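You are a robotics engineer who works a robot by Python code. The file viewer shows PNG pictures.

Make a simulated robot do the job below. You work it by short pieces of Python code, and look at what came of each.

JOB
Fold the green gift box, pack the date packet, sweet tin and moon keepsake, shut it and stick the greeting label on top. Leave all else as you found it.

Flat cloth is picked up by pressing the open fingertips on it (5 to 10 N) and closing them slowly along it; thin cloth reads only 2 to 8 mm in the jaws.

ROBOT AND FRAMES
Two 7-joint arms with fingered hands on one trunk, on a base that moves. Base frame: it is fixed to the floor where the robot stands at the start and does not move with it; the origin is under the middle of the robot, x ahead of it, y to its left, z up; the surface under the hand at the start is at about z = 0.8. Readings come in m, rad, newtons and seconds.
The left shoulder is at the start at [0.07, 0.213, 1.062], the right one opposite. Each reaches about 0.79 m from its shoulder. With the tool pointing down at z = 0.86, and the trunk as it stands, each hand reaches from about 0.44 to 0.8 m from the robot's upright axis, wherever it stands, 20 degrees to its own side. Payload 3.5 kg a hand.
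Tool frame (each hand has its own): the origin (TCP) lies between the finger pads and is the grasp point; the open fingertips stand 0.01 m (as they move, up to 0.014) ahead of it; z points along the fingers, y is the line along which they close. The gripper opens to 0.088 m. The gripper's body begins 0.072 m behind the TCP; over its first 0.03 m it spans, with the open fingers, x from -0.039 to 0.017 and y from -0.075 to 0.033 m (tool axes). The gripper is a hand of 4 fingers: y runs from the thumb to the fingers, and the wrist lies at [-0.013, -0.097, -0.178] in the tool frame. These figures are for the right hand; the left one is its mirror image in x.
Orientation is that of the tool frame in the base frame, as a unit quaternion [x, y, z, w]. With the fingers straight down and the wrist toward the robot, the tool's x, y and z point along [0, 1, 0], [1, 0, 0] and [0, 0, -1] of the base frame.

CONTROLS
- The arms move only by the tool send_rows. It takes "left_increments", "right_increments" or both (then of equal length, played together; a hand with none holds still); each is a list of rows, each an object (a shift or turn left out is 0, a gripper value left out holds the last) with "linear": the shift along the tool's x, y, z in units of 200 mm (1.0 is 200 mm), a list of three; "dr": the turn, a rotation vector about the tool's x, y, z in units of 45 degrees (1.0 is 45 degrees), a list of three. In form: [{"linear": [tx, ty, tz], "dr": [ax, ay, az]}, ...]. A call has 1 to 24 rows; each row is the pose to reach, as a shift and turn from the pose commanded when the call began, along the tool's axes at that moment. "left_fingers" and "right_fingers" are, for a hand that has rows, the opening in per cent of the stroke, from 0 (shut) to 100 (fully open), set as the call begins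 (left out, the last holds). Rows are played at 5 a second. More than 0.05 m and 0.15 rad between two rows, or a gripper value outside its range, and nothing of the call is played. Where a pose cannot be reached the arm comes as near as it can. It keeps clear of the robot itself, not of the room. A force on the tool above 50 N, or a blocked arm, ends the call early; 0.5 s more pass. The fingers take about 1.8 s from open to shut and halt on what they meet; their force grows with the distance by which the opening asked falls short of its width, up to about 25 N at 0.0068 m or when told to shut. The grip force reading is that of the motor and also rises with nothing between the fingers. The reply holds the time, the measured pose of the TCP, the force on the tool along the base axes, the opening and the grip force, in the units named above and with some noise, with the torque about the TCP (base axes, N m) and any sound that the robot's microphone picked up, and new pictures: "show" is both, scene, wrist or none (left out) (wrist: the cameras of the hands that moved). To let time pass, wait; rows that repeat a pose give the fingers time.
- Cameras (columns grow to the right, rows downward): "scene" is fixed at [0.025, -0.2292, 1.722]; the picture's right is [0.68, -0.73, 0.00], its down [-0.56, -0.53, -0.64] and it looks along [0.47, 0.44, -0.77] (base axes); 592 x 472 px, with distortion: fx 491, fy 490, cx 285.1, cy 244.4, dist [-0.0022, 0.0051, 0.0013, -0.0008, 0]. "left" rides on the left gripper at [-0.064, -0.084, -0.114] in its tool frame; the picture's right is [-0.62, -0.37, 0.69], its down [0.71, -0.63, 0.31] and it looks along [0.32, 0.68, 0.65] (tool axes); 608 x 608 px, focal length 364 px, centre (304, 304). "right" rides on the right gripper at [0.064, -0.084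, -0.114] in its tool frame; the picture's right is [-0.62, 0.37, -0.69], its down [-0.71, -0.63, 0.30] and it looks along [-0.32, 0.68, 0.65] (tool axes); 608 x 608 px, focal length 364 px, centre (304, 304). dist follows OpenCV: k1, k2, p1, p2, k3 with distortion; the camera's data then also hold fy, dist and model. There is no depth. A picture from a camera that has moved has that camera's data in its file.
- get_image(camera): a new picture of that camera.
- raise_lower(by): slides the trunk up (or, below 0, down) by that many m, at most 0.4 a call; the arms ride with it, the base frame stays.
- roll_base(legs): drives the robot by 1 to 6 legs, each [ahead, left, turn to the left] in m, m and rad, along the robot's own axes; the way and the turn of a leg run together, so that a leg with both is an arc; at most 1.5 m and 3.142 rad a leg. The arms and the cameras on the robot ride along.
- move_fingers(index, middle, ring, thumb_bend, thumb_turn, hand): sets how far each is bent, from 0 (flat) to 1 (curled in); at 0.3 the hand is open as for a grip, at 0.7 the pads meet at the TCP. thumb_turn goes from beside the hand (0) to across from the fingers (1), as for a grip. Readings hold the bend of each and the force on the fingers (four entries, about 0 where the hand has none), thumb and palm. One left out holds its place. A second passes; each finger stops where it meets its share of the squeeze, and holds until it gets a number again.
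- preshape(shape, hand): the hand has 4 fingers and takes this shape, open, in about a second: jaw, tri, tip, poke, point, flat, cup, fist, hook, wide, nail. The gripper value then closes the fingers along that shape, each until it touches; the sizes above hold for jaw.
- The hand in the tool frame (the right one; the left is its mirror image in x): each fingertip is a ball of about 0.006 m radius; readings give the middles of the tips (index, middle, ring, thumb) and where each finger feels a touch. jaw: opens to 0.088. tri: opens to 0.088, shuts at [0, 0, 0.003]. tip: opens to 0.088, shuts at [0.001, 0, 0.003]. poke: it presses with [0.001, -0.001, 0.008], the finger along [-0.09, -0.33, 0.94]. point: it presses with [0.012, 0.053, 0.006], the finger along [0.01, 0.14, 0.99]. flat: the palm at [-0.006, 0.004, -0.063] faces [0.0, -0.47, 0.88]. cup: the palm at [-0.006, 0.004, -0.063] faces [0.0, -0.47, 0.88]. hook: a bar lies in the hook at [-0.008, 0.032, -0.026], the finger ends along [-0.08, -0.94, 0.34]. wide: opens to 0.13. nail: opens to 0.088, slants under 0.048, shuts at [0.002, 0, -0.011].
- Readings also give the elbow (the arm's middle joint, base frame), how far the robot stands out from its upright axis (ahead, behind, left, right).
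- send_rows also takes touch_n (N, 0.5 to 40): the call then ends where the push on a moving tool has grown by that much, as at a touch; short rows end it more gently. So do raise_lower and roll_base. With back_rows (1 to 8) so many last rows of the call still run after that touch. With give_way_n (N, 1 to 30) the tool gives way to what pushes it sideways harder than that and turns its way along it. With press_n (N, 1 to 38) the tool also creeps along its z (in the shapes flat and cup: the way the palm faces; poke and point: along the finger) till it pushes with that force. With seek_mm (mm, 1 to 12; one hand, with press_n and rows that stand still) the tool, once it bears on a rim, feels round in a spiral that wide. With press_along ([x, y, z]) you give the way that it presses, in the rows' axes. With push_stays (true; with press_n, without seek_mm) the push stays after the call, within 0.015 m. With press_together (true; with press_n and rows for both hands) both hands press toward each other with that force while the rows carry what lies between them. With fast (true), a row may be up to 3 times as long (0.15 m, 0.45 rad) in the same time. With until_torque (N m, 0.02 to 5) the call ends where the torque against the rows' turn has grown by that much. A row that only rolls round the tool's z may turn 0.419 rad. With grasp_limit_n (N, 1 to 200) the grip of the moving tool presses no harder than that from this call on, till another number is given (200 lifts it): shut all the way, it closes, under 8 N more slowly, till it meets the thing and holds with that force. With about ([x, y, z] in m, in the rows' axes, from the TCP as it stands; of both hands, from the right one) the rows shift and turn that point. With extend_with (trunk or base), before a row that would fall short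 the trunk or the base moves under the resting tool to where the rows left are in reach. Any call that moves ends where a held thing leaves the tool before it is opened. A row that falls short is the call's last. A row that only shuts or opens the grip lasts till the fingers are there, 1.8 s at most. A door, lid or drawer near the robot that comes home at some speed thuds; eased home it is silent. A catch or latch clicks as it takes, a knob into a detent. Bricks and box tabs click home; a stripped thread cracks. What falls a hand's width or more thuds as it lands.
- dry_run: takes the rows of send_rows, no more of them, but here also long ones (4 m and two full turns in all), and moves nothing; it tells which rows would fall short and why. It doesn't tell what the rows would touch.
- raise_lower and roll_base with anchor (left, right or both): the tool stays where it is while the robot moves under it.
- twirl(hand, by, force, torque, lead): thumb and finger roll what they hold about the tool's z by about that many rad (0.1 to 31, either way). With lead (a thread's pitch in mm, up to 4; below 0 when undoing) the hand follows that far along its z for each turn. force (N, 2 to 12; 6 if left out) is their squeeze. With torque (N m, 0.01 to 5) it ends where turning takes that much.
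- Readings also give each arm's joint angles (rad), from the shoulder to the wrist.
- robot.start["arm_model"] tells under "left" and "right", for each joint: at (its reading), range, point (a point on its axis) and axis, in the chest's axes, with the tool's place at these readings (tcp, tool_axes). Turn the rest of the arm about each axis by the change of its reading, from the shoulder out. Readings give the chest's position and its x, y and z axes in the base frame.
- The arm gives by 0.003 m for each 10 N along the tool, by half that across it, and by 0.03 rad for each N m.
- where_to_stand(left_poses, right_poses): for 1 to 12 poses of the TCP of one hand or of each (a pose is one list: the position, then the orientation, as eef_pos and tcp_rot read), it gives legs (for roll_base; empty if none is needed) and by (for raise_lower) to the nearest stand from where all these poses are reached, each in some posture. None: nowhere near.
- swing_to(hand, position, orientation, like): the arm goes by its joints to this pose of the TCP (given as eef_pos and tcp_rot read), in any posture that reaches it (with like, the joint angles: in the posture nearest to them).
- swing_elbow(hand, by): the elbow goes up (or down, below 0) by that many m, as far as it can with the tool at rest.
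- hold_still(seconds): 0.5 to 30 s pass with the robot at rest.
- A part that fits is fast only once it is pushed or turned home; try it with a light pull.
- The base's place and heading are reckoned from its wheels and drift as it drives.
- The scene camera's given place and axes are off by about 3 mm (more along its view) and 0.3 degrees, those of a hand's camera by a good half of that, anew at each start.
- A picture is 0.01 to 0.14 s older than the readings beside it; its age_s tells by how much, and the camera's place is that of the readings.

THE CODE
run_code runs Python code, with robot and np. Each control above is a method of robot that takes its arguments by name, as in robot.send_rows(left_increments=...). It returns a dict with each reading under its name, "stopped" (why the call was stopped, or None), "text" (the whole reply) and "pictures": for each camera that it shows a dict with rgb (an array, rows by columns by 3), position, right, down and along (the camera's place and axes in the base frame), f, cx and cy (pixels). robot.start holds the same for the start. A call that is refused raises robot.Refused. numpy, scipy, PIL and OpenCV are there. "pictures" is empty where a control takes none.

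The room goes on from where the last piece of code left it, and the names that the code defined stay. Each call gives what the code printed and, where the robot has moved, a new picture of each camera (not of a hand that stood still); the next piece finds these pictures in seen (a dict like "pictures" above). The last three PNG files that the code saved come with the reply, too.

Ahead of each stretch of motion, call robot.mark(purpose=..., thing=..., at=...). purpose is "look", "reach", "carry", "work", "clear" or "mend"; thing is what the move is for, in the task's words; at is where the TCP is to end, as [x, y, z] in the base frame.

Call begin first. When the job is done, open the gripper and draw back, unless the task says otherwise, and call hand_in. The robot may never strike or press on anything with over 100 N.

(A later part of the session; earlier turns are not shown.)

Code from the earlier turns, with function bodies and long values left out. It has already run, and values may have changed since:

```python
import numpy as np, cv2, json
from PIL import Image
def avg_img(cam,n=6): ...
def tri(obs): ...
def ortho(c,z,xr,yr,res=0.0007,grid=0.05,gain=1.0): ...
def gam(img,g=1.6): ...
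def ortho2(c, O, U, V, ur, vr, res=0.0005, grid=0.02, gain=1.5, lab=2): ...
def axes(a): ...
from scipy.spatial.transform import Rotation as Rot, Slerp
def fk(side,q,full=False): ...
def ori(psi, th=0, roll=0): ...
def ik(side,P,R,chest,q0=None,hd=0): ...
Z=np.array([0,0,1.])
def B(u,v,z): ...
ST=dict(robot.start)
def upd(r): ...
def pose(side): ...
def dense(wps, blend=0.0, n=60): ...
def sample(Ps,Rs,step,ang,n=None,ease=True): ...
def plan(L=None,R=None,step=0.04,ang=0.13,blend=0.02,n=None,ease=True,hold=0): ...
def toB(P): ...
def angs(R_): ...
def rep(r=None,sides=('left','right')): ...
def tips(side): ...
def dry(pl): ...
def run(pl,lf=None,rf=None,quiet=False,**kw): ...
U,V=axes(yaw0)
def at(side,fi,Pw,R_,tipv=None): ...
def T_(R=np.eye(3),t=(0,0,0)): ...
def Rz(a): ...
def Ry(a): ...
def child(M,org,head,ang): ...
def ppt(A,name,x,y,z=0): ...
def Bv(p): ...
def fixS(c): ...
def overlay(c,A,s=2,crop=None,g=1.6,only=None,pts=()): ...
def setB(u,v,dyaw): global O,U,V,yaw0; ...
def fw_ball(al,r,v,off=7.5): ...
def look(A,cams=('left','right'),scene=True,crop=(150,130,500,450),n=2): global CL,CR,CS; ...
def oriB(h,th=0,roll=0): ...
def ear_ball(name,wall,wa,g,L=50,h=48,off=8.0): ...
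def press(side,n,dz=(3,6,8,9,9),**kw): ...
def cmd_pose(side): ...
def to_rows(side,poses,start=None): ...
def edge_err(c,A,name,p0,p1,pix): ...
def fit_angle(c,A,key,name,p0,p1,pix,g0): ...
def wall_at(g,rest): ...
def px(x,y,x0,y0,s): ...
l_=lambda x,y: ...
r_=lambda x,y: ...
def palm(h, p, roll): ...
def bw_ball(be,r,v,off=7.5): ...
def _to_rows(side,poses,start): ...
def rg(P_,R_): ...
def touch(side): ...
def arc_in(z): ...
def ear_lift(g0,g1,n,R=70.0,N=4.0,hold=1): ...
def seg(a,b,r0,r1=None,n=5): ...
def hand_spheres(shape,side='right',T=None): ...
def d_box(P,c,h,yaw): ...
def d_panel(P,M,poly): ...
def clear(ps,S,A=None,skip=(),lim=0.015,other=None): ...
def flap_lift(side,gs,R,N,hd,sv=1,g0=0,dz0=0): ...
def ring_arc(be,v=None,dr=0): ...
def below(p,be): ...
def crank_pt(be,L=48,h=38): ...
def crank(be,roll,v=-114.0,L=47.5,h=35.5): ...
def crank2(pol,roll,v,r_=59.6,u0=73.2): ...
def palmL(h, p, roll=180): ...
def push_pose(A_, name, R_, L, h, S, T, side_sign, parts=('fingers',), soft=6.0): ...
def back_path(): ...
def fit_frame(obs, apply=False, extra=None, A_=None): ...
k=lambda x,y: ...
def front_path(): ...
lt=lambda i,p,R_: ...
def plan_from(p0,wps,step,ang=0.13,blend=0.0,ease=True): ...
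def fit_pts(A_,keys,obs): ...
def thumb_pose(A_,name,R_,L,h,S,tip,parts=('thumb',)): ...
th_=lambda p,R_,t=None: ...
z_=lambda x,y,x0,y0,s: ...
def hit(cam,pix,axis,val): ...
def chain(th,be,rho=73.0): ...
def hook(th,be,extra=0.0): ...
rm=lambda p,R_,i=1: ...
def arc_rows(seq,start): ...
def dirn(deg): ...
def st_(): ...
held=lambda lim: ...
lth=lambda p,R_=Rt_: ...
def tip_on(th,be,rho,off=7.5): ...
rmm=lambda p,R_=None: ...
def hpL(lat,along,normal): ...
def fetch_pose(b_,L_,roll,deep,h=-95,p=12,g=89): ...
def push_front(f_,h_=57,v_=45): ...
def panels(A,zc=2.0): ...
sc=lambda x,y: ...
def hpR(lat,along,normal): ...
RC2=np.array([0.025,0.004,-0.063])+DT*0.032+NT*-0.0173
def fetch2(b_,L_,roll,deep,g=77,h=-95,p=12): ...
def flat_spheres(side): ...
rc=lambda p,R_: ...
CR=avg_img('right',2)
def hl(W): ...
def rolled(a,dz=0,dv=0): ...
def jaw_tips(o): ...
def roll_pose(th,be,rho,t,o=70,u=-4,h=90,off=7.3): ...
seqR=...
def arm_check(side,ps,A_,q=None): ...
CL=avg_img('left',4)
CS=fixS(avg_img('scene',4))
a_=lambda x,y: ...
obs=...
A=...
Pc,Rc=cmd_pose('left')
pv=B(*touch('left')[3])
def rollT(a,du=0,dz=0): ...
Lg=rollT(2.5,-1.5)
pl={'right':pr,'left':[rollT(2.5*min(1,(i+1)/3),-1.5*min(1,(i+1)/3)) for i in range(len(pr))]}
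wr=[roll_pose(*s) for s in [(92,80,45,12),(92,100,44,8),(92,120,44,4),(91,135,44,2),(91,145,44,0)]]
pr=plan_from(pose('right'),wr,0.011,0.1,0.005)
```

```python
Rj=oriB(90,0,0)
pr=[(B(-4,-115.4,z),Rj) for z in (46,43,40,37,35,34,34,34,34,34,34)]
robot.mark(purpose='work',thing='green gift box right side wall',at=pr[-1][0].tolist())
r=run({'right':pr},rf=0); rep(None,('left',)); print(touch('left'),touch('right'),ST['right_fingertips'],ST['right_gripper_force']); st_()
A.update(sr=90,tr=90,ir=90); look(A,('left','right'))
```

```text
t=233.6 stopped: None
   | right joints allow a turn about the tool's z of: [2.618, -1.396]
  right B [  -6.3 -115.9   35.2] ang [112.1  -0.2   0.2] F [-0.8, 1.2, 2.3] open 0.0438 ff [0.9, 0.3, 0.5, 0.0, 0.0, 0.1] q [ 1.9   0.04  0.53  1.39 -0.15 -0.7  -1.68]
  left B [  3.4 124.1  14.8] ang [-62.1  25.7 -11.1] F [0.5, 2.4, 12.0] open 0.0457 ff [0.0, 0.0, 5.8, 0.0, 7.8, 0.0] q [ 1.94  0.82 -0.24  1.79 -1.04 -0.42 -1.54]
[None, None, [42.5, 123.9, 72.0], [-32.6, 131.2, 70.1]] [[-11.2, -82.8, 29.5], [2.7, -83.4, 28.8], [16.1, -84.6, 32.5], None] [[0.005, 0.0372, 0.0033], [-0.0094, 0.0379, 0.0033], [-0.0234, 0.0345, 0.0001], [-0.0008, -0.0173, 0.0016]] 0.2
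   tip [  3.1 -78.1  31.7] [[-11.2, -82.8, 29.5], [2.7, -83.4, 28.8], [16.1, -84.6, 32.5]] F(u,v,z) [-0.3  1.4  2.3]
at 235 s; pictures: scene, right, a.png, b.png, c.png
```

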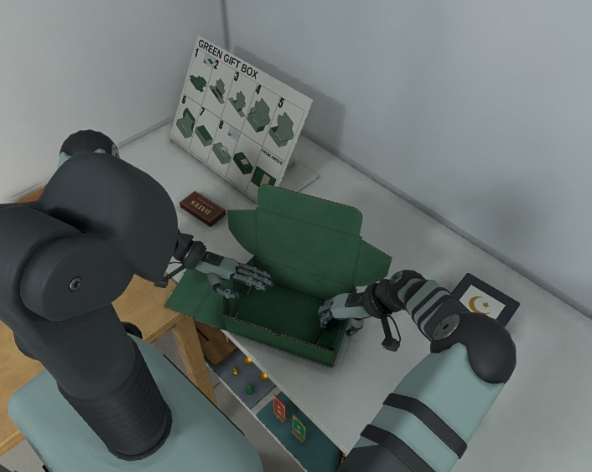

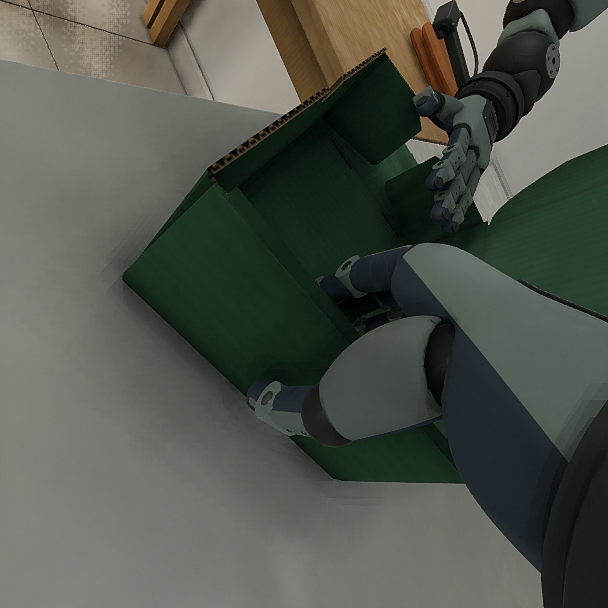

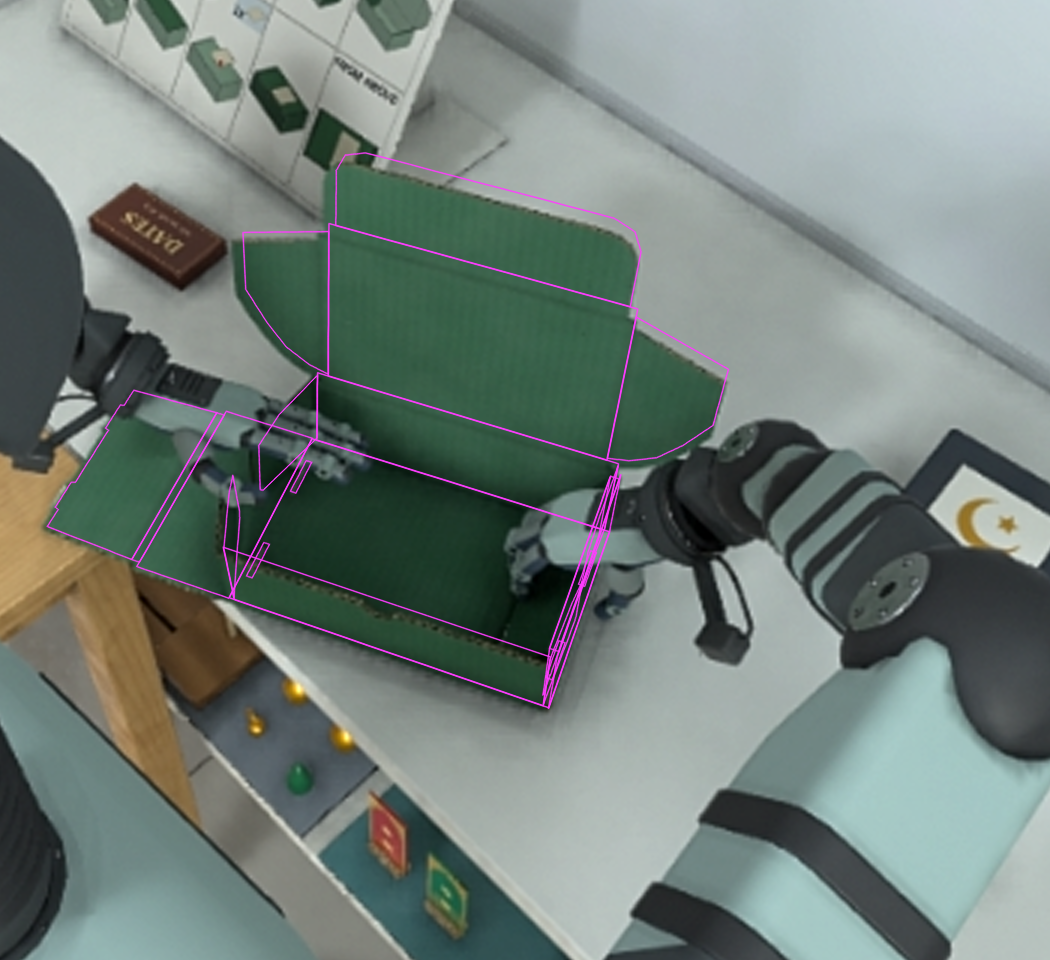

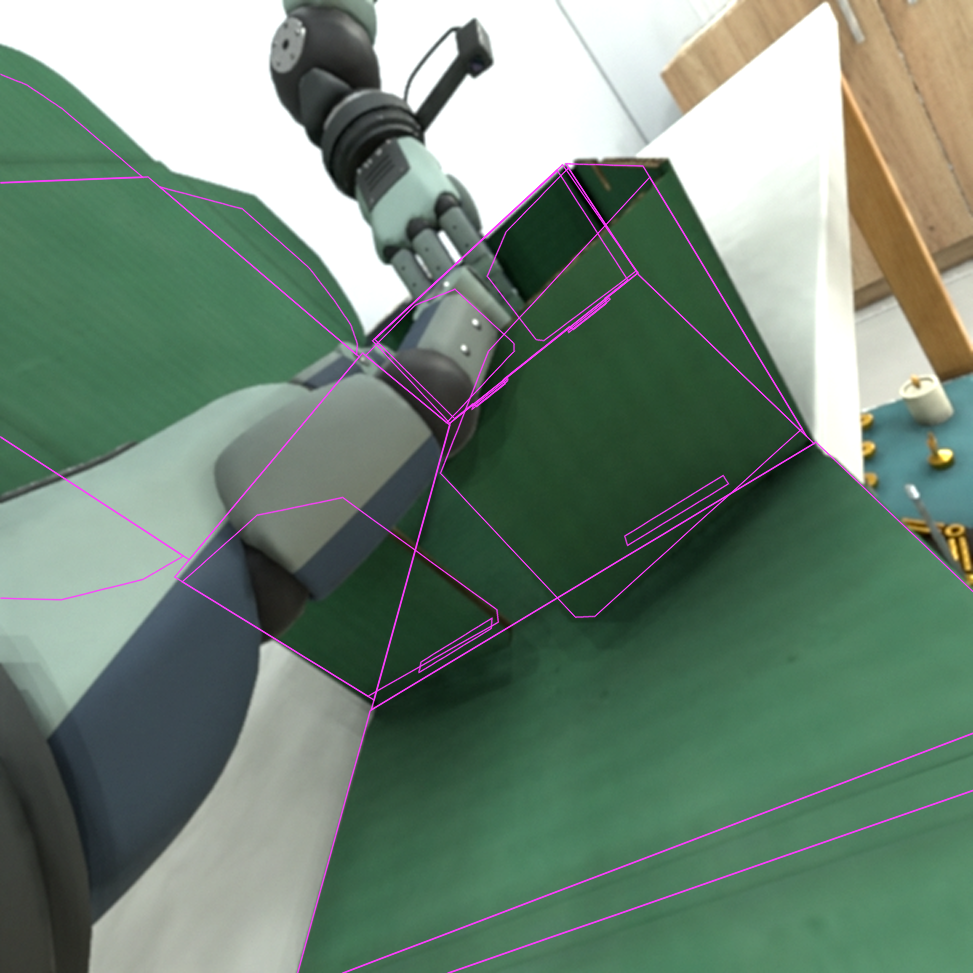

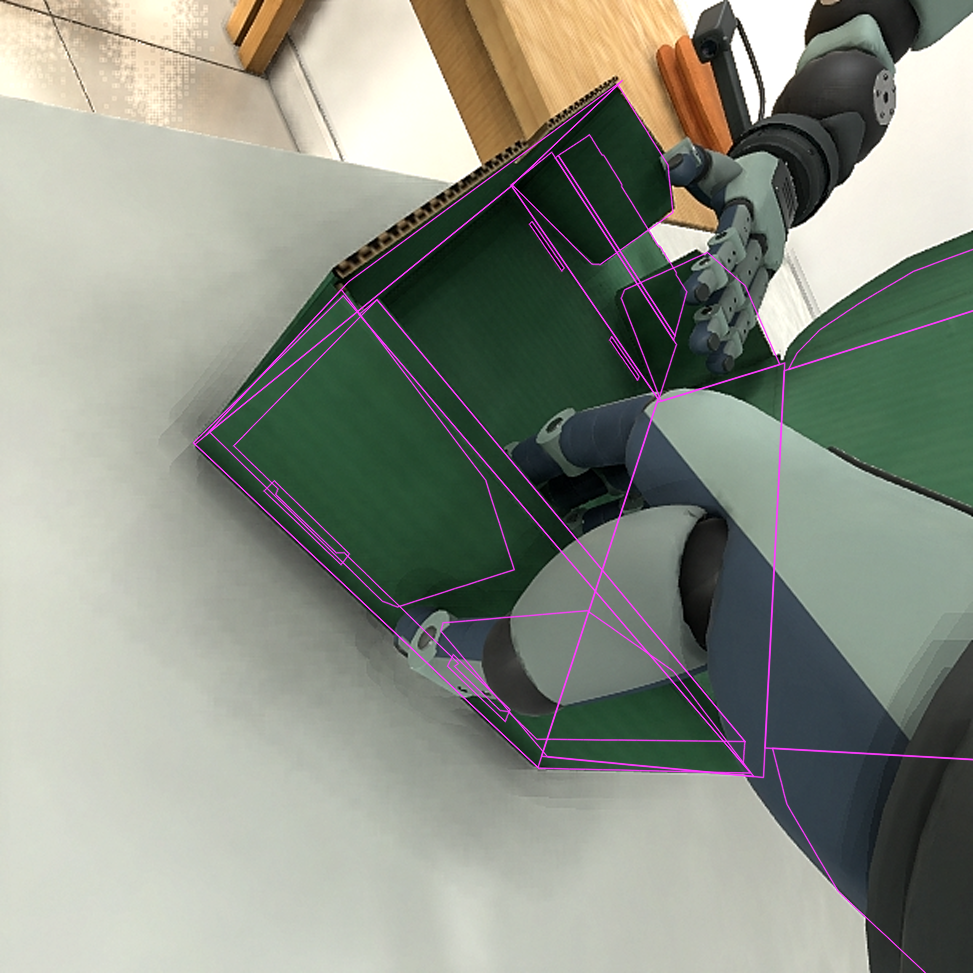

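```python
r=upd(robot.hold_still(seconds=1.0)); rep(r); print(touch('left'),touch('right'),ST['right_fingertips'],ST['right_gripper_force'])
look(A,('right',))
```

```text
t=236.4 stopped: None
  left B [  3.9 124.5  15.2] ang [-62.1  25.7 -11.1] F [0.5, 2.1, 12.8] open 0.046 ff [0.1, 0.0, 5.8, 0.0, 7.1, 0.0] q [ 1.94  0.82 -0.24  1.79 -1.04 -0.42 -1.54]
  right B [  -3.3 -119.6   33. ] ang [111.9  -0.5  -0. ] F [2.2, -4.4, 1.1] open 0.0274 ff [9.1, 2.4, 1.0, 0.0, 18.6, 0.0] q [ 1.9   0.04  0.52  1.39 -0.15 -0.7  -1.68]
[None, None, [43.6, 126.0, 71.7], [-32.5, 131.0, 70.2]] [[-8.0, -93.8, 27.6], [5.8, -93.9, 28.5], [20.1, -94.6, 30.9], [-3.8, -118.6, 33.1]] [[0.0056, 0.0288, 0.0041], [-0.0089, 0.0301, 0.0023], [-0.023, 0.0284, 0.0], [0.0001, -0.0021, 0.0012]] 24.1
at 237 s; pictures: scene, right, a.png, b.png
```

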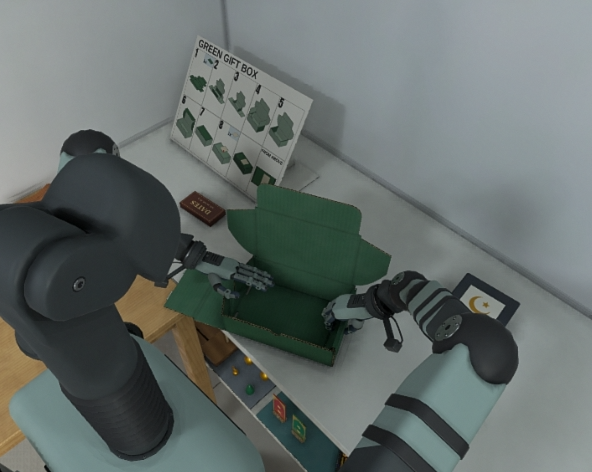

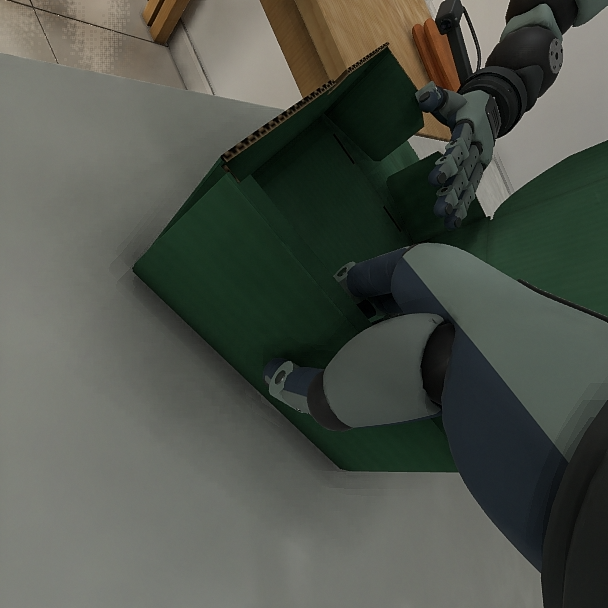

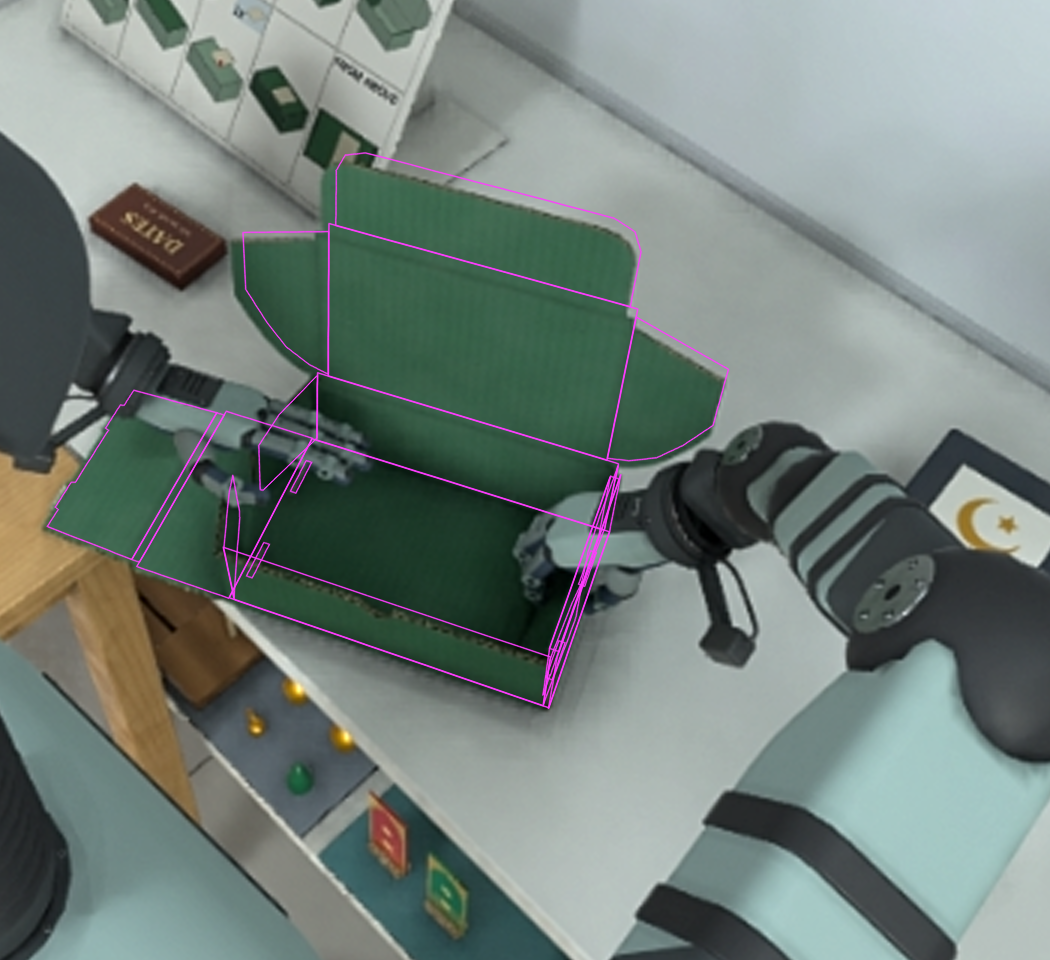

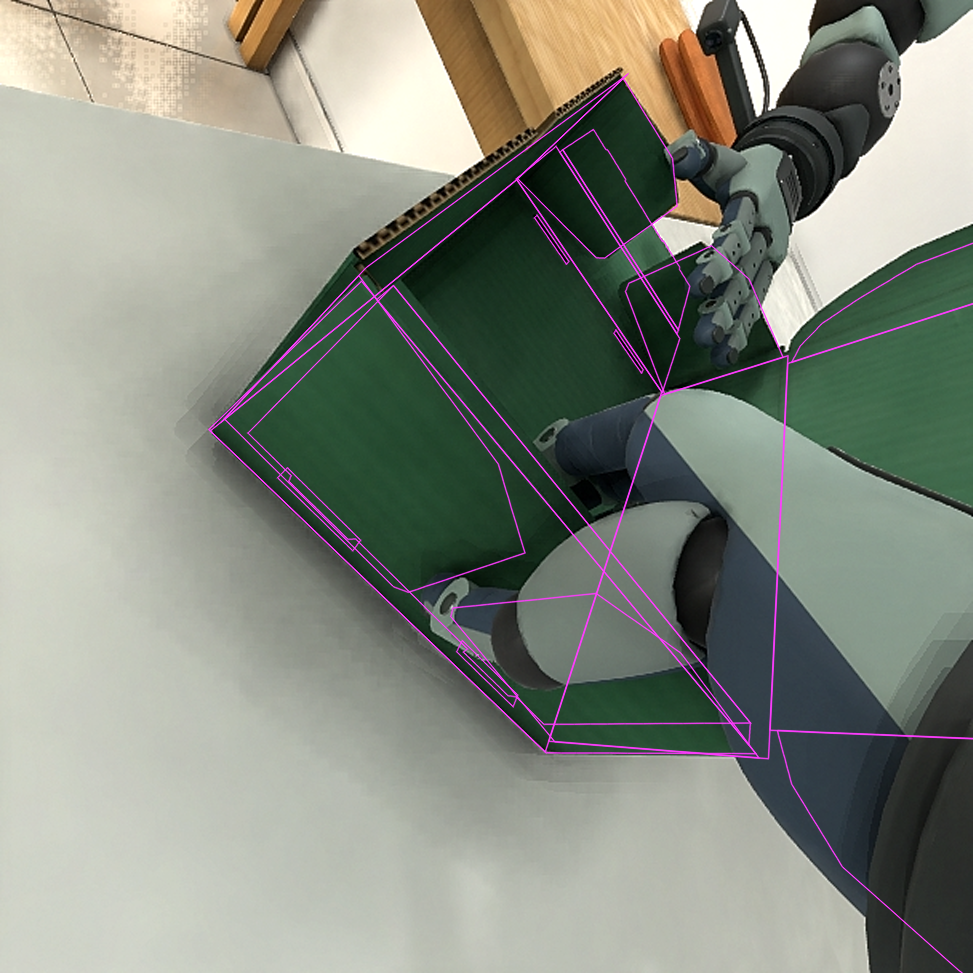

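```python
CS=fixS(avg_img('scene',12)); CR=avg_img('right',6); CL=avg_img('left',4)
Image.fromarray(overlay(CS,A,9,(290,270,380,375),3.2,only=['none'])).save('a.png')
A2={**A,'sr':91,'tr':80,'ir':80}
Image.fromarray(overlay(CS,A2,9,(290,270,380,375),3.2,only=['ir','tr','slot1','slot3'])).save('b.png')
Image.fromarray(overlay(CR,A2,4,(180,100,420,340),3.0,only=['none'])).save('c.png')
```

```text
at 239 s; pictures: a.png, b.png, c.png
```

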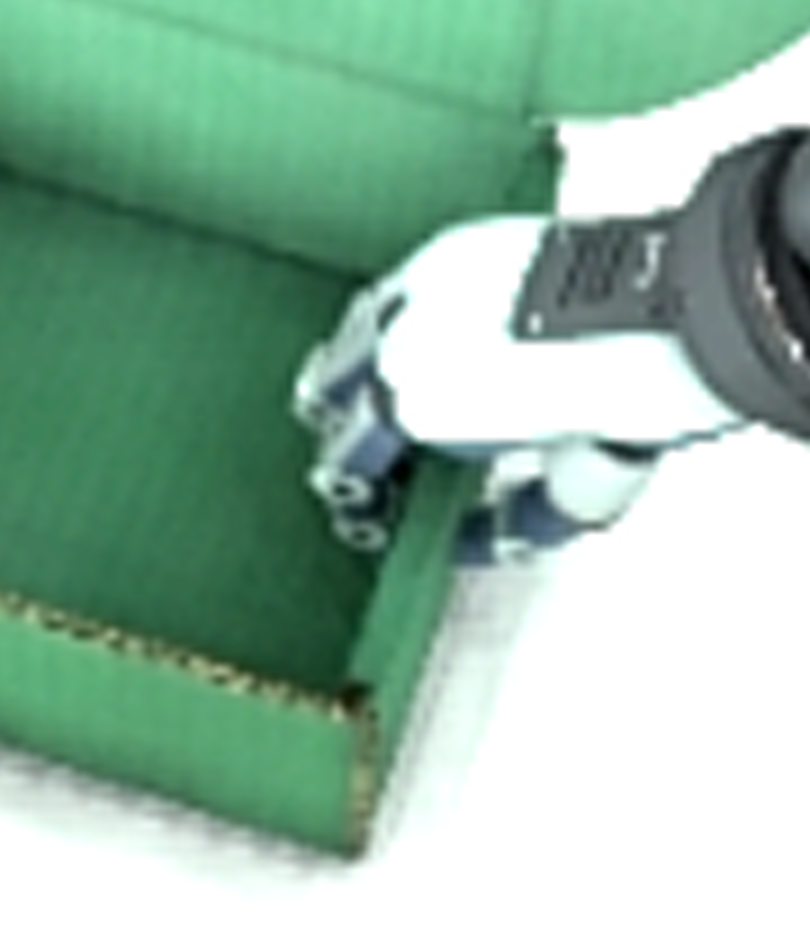

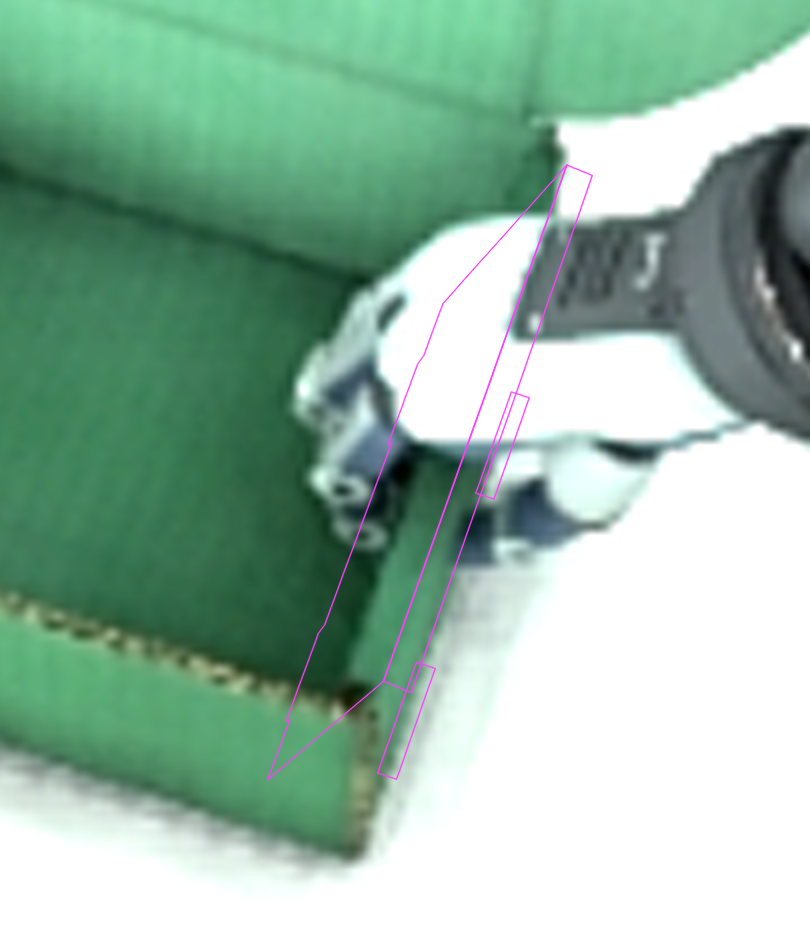

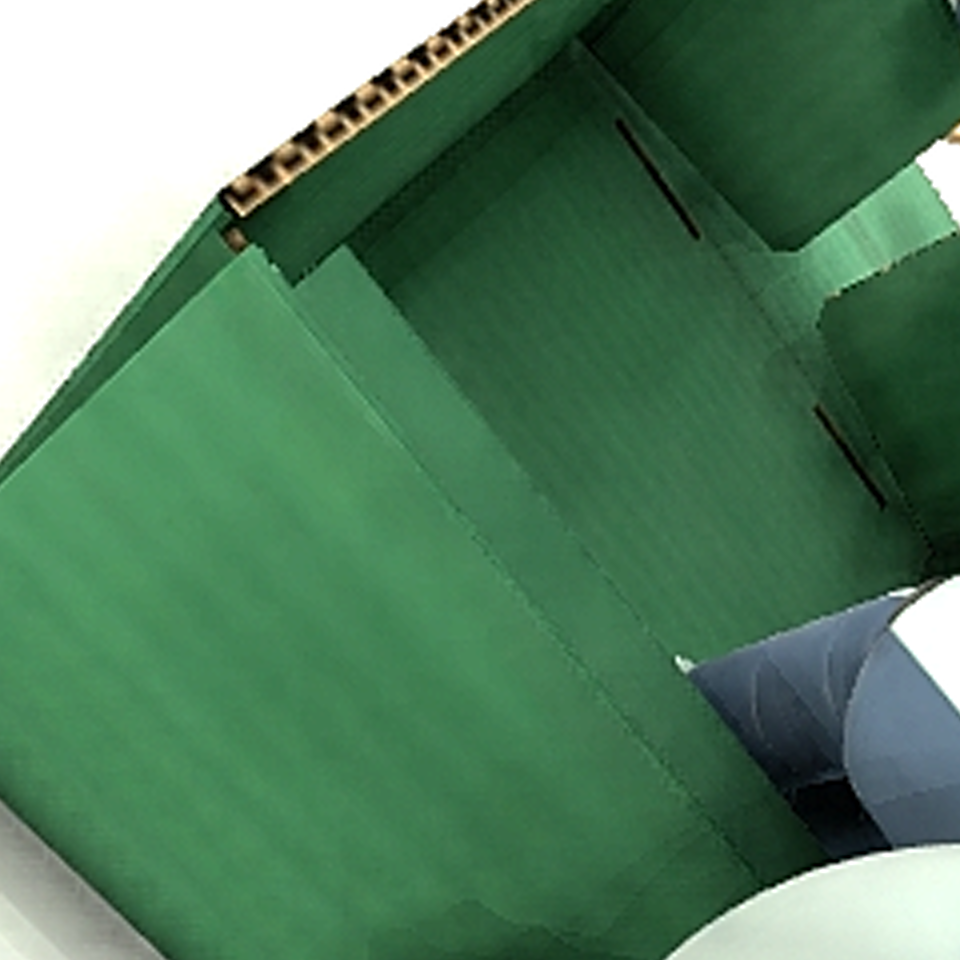

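```python
r=upd(robot.hold_still(seconds=0.5)); rep(r); print(touch('left'),touch('right'),ST['right_fingertips'],ST['right_gripper_force'])
```

```text
t=239.8 stopped: None
  left B [  3.5 124.5  15.7] ang [-62.2  25.8 -11. ] F [2.3, 1.9, 12.6] open 0.0462 ff [0.0, 0.1, 6.7, 0.1, 7.0, 0.0] q [ 1.94  0.82 -0.24  1.8  -1.04 -0.42 -1.55]
  right B [  -3.3 -119.7   32.7] ang [112.   -0.7   0.1] F [2.4, -4.9, -1.0] open 0.0099 ff [9.2, 2.6, 2.2, 0.1, 19.0, 0.1] q [ 1.9   0.04  0.52  1.39 -0.15 -0.7  -1.68]
[None, None, [42.0, 125.5, 72.9], [-32.6, 131.6, 70.5]] [[-8.4, -102.0, 30.0], [5.8, -101.8, 31.0], [19.9, -102.2, 32.1], [-2.8, -111.8, 31.7]] [[0.005, 0.0213, 0.0034], [-0.0086, 0.0217, 0.0017], [-0.0236, 0.0222, -0.0003], [0.0006, 0.005, 0.0017]] 24.3
at 240 s; pictures: scene, right
```

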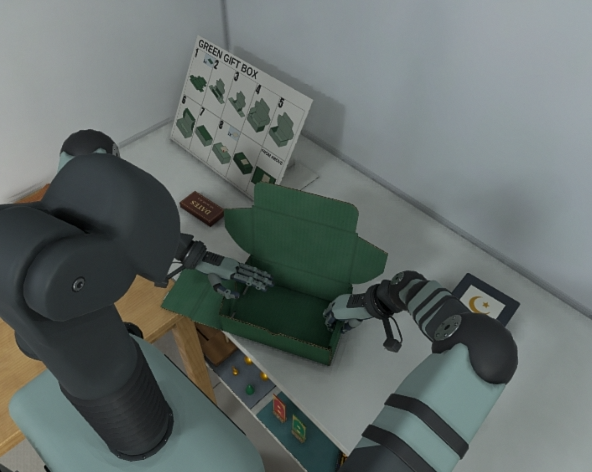

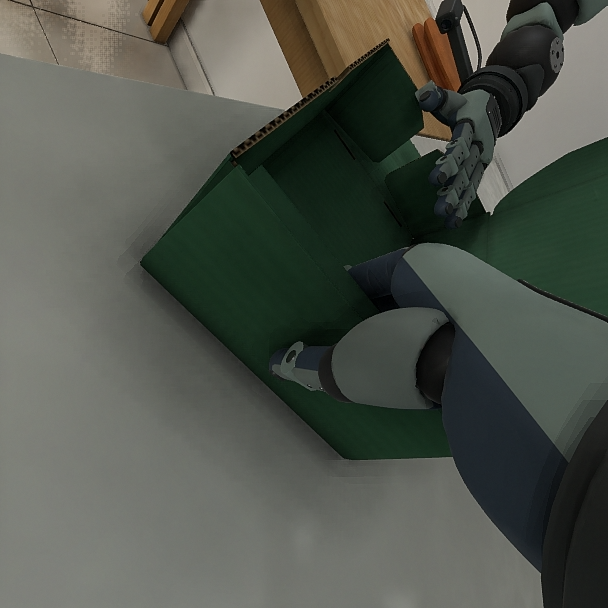

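```python
Pc,Rc=cmd_pose('right')
robot.mark(purpose='work',thing='green gift box right side wall',at=(Pc-Z*0.004).tolist())
r=run({'right':[(Pc,Rc)]*6},press_n=18); rep(None,('left',)); print(touch('left'),touch('right'),ST['right_fingertips'],ST['right_gripper_force'])
CR=avg_img('right',4); Image.fromarray(overlay(CR,A,4,(120,100,420,340),3.0,only=['none'])).save('c.png')
```

```text
t=241.2 stopped: None
   | right joints allow a turn about the tool's z of: [2.618, -1.396]
  right B [  -5.  -118.6   29.8] ang [112.4  -0.2  -0.4] F [0.1, -8.9, 18.0] open 0.0094 ff [10.5, 3.6, 3.3, 0.0, 25.6, 0.1] q [ 1.88  0.04  0.52  1.37 -0.16 -0.7  -1.69]
  left B [  2.2 123.2  14.4] ang [-62.1  25.6 -11.1] F [3.2, 1.1, 12.7] open 0.0454 ff [0.1, 0.1, 6.1, 0.0, 6.7, 0.0] q [ 1.93  0.82 -0.23  1.79 -1.04 -0.42 -1.54]
[None, None, [39.6, 123.6, 72.7], [-34.9, 130.0, 69.0]] [[-10.4, -101.1, 26.8], [3.3, -100.6, 27.8], [19.3, -100.1, 29.8], [-4.7, -110.7, 29.7]] [[0.005, 0.0213, 0.0034], [-0.0086, 0.0217, 0.0017], [-0.0237, 0.0223, -0.0002], [0.0006, 0.005, 0.0017]] 24.2
at 241 s; pictures: scene, c.png
```

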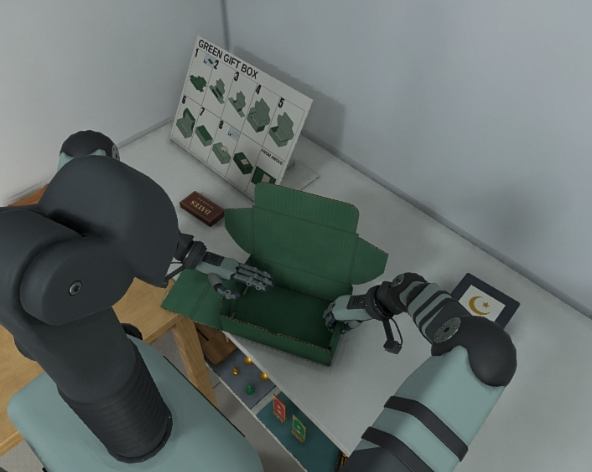

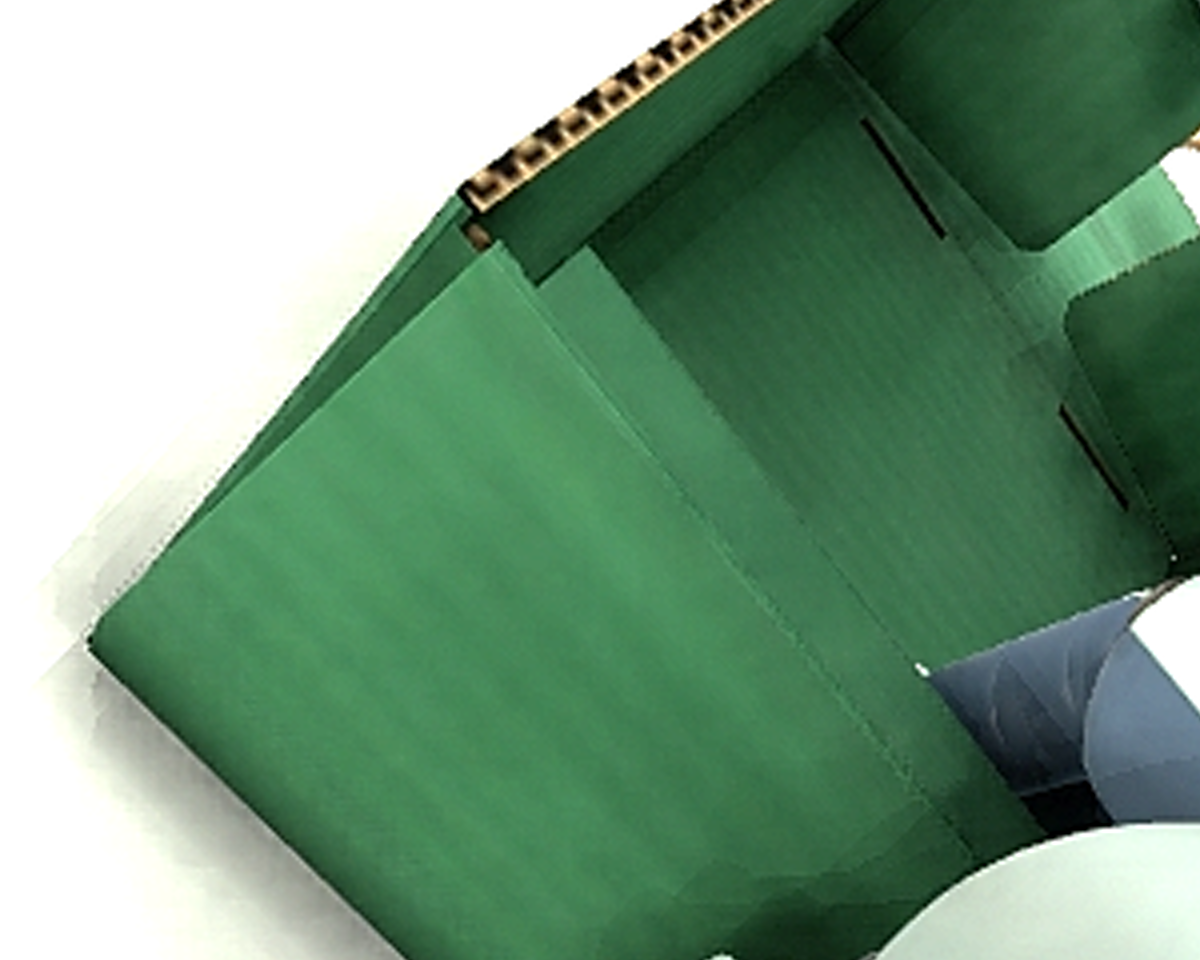

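```python
c_=lambda x,y:z_(x,y,120,100,4)
CS=fixS(avg_img('scene',8)); CL=avg_img('left',4)
Image.fromarray(cv2.resize(gam(CS['rgb'],1.8),None,fx=3,fy=3,interpolation=cv2.INTER_CUBIC)[390:1200,450:1400]).save('b.png')
Image.fromarray(overlay(CR,A,2,None,2.5,only=['none'])).save('a.png')
Image.fromarray(overlay(CL,A,5,(200,60,440,260),3.0,only=['none'])).save('c.png')
print(r['text'])
```

```text
t: 241.2
left_eef_pos: [0.3885, 0.2486, 0.8144]
left_tcp_rot: [0.936, 0.255, -0.037, 0.241]
left_force: [3.2, 1.1, 12.7]
left_mean force: [2.0, 2.12, 11.97]
left_ft_torque: [-0.04, 0.13, -0.06]
left_opening: 0.0454
left_gripper_force: 6.6
left_shape: fingers
left_bend: [0.01, 0.0, 0.0, 1.0, 0.1]
left_finger forces: [0.1, 0.1, 6.1, 0.0, 6.7, 0.0]
left_fingertips: [[-0.0093, 0.0798, -0.0205], [0.0088, 0.0879, -0.0152], [0.0274, 0.0819, -0.0204], [-0.0452, 0.0372, -0.0444]]
left_touch: [-, -, [0.0254, 0.0314, -0.0563], [-0.046, 0.0111, -0.0465]]
left_joint angles: [1.934, 0.819, -0.234, 1.789, -1.044, -0.417, -1.539]
left_elbow: [0.2627, 0.4333, 1.1816]
right_eef_pos: [0.473, 0.0219, 0.8298]
right_tcp_rot: [-0.194, 0.981, -0.001, 0.004]
right_force: [0.1, -8.9, 18.0]
right_mean force: [0.85, -7.79, 14.04]
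right_ft_torque: [0.18, 0.07, 0.1]
right_opening: 0.0094
right_gripper_force: 24.2
right_shape: jaw
right_bend: [0.57, 0.57, 0.56, 0.32, 1.0]
right_finger forces: [10.5, 3.6, 3.3, 0.0, 25.6, 0.1]
right_fingertips: [[0.005, 0.0213, 0.0034], [-0.0086, 0.0217, 0.0017], [-0.0237, 0.0223, -0.0002], [0.0006, 0.005, 0.0017]]
right_touch: [[0.0053, 0.0176, 0.0029], [-0.0084, 0.018, 0.002], [-0.0244, 0.0184, 0.0001], [-0.0004, 0.0079, 0.0001]]
right_joint angles: [1.885, 0.038, 0.522, 1.37, -0.161, -0.698, -1.689]
right_elbow: [0.358, -0.2117, 1.2072]
right joints allow a turn about the tool's z of: [2.618, -1.396]
trunk travel left (down, up): [-0.705, 0.135]
robot x, y, heading: [-0.0011, 0.0012, 0.006]
stands out: [0.57, 0.265, 0.514, 0.277]
chest position: [0.0016, -0.0002, 1.1401]
chest axes: [[1.0, -0.0001, -0.0008], [0.0001, 1.0, 0.0006], [0.0008, -0.0006, 1.0]]
at 241 s; pictures: b.png, a.png, c.png
```

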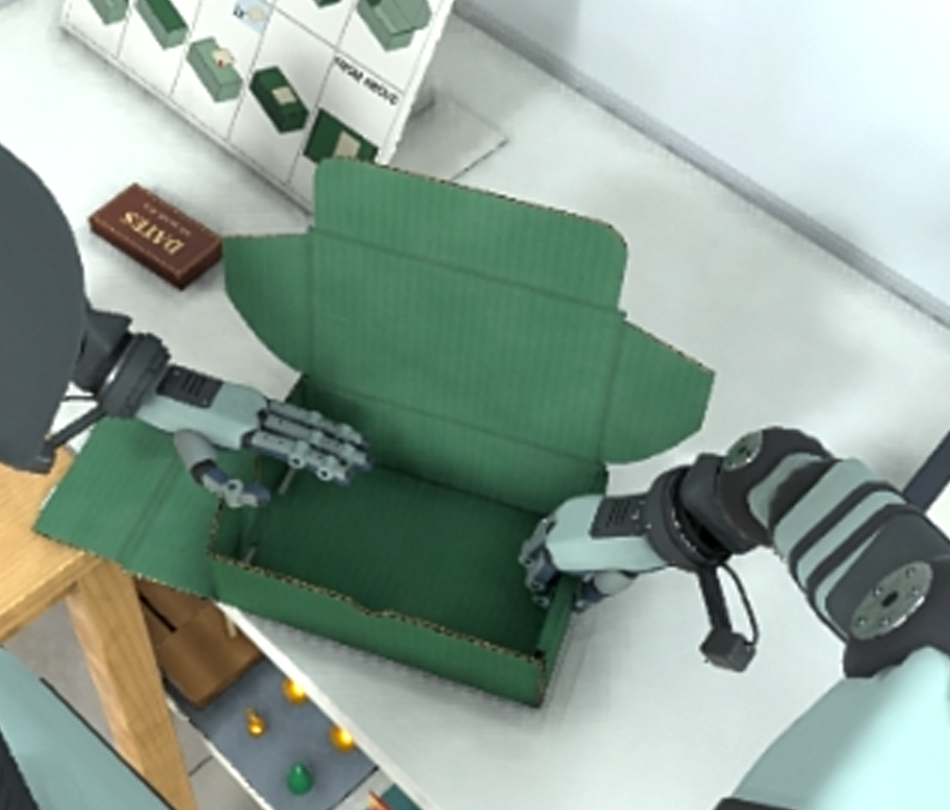

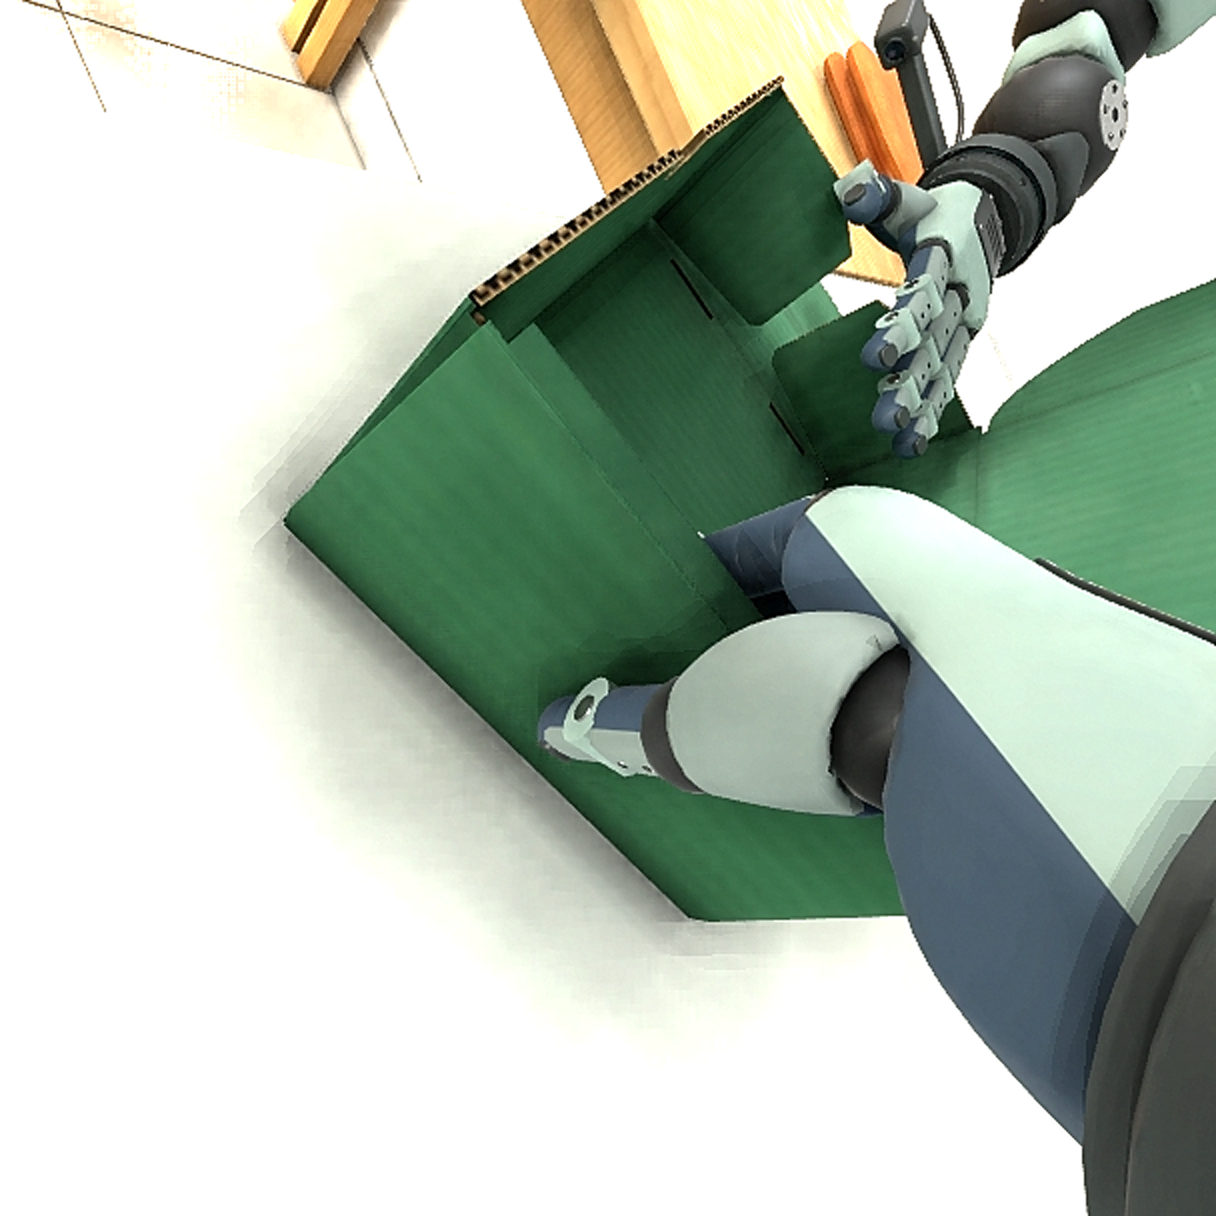

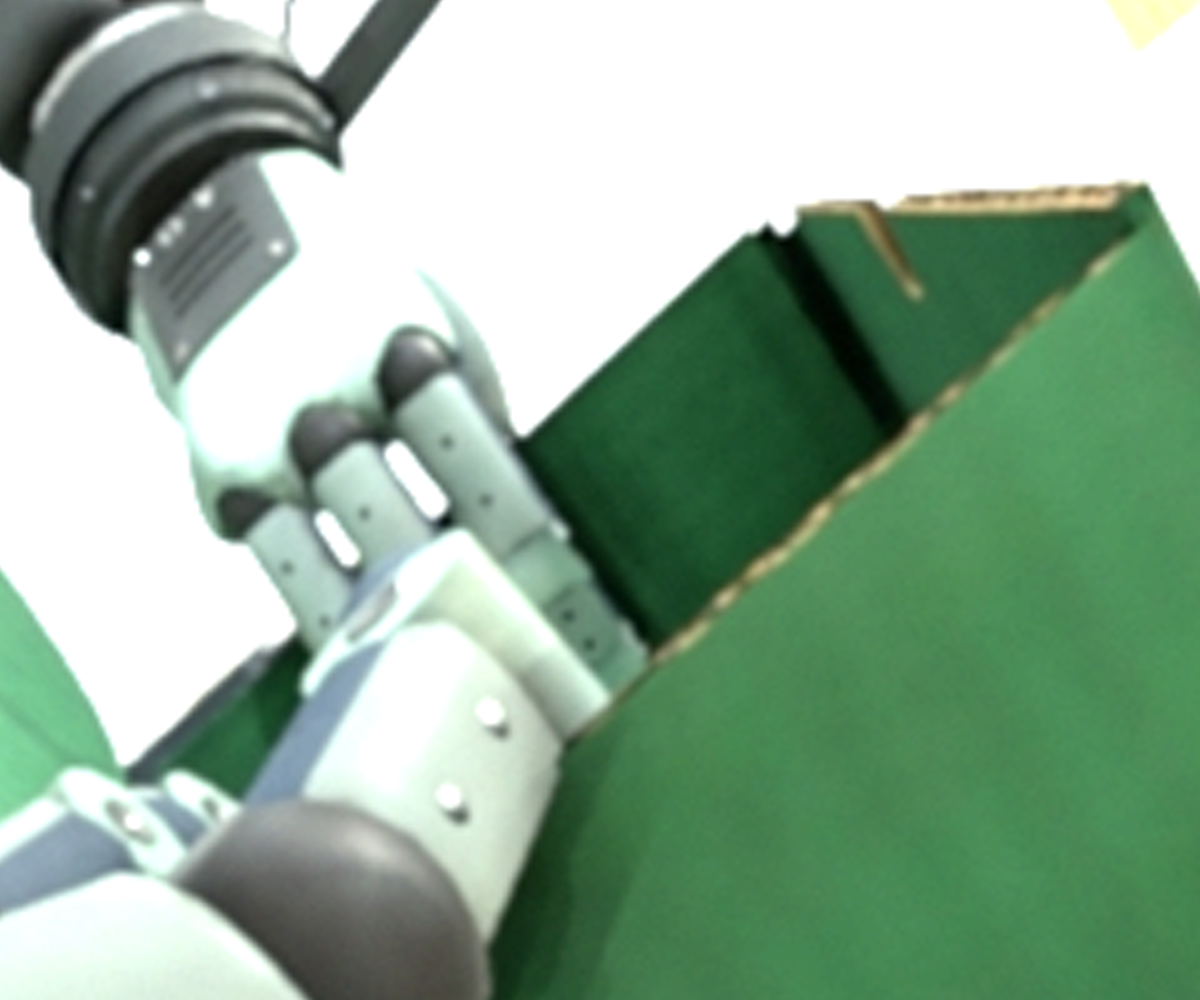

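```python
h2=lambda x,y:z_(x,y,0,0,2)
obs=[(CR,c_(90,645),(-75,-119,1.5)),(CR,h2(697,920),(75,-119,1.5)),(CR,c_(865,118),(-54,112.2,2.5)),(CR,c_(945,237),(-24,112.2,2.5)),(CR,c_(1062,407),(24,112.2,2.5)),(CR,c_(1127,510),(54,112.2,2.5))]
fit_frame(obs,apply=True)
for nm,p,u_ in (('outer top',(490,252),-75),('outer top in',(503,243),-75),('strip outer',(540,288),-71),('strip inner',(590,247),-71)):
    print(nm,np.round(hit(CR,c_(*p),0,u_),1))
print(touch('right'),touch('left'))
A=fit_pts(A,['f'],[(CR,c_(470,195),'f',(72.5,114.5,0)),(CR,h2(782,80),'f',(72.5,-114.5,0))])
Image.fromarray(overlay(CR,A,4,(120,100,420,340),3.0)).save('c.png')
```

```text
du,dv,dyaw [-0.33  7.94  1.04] res mm [[-0.1, 0.4], [-0.7, -0.2], [0.2, 0.7], [-0.1, -0.0], [-0.2, 0.1], [0.4, -0.9]]
O [0.4296 0.1409 0.8   ] yaw 23.181415255304742
outer top [ -75.  -145.2   95.9]
outer top in [ -75.  -142.7   95. ]
strip outer [ -71.  -573.1  414.6]
strip inner [  -71.  -1454.7   992.5]
[[-12.0, -108.8, 26.8], [1.7, -108.6, 27.8], [17.7, -108.4, 29.8], [-6.5, -118.6, 29.7]] [None, None, [42.0, 114.9, 72.7], [-32.4, 122.7, 69.0]]
{'f': np.float64(86.1)} [[0.5, 0.9], [0.1, -1.3]]
at 241 s; pictures: c.png
```

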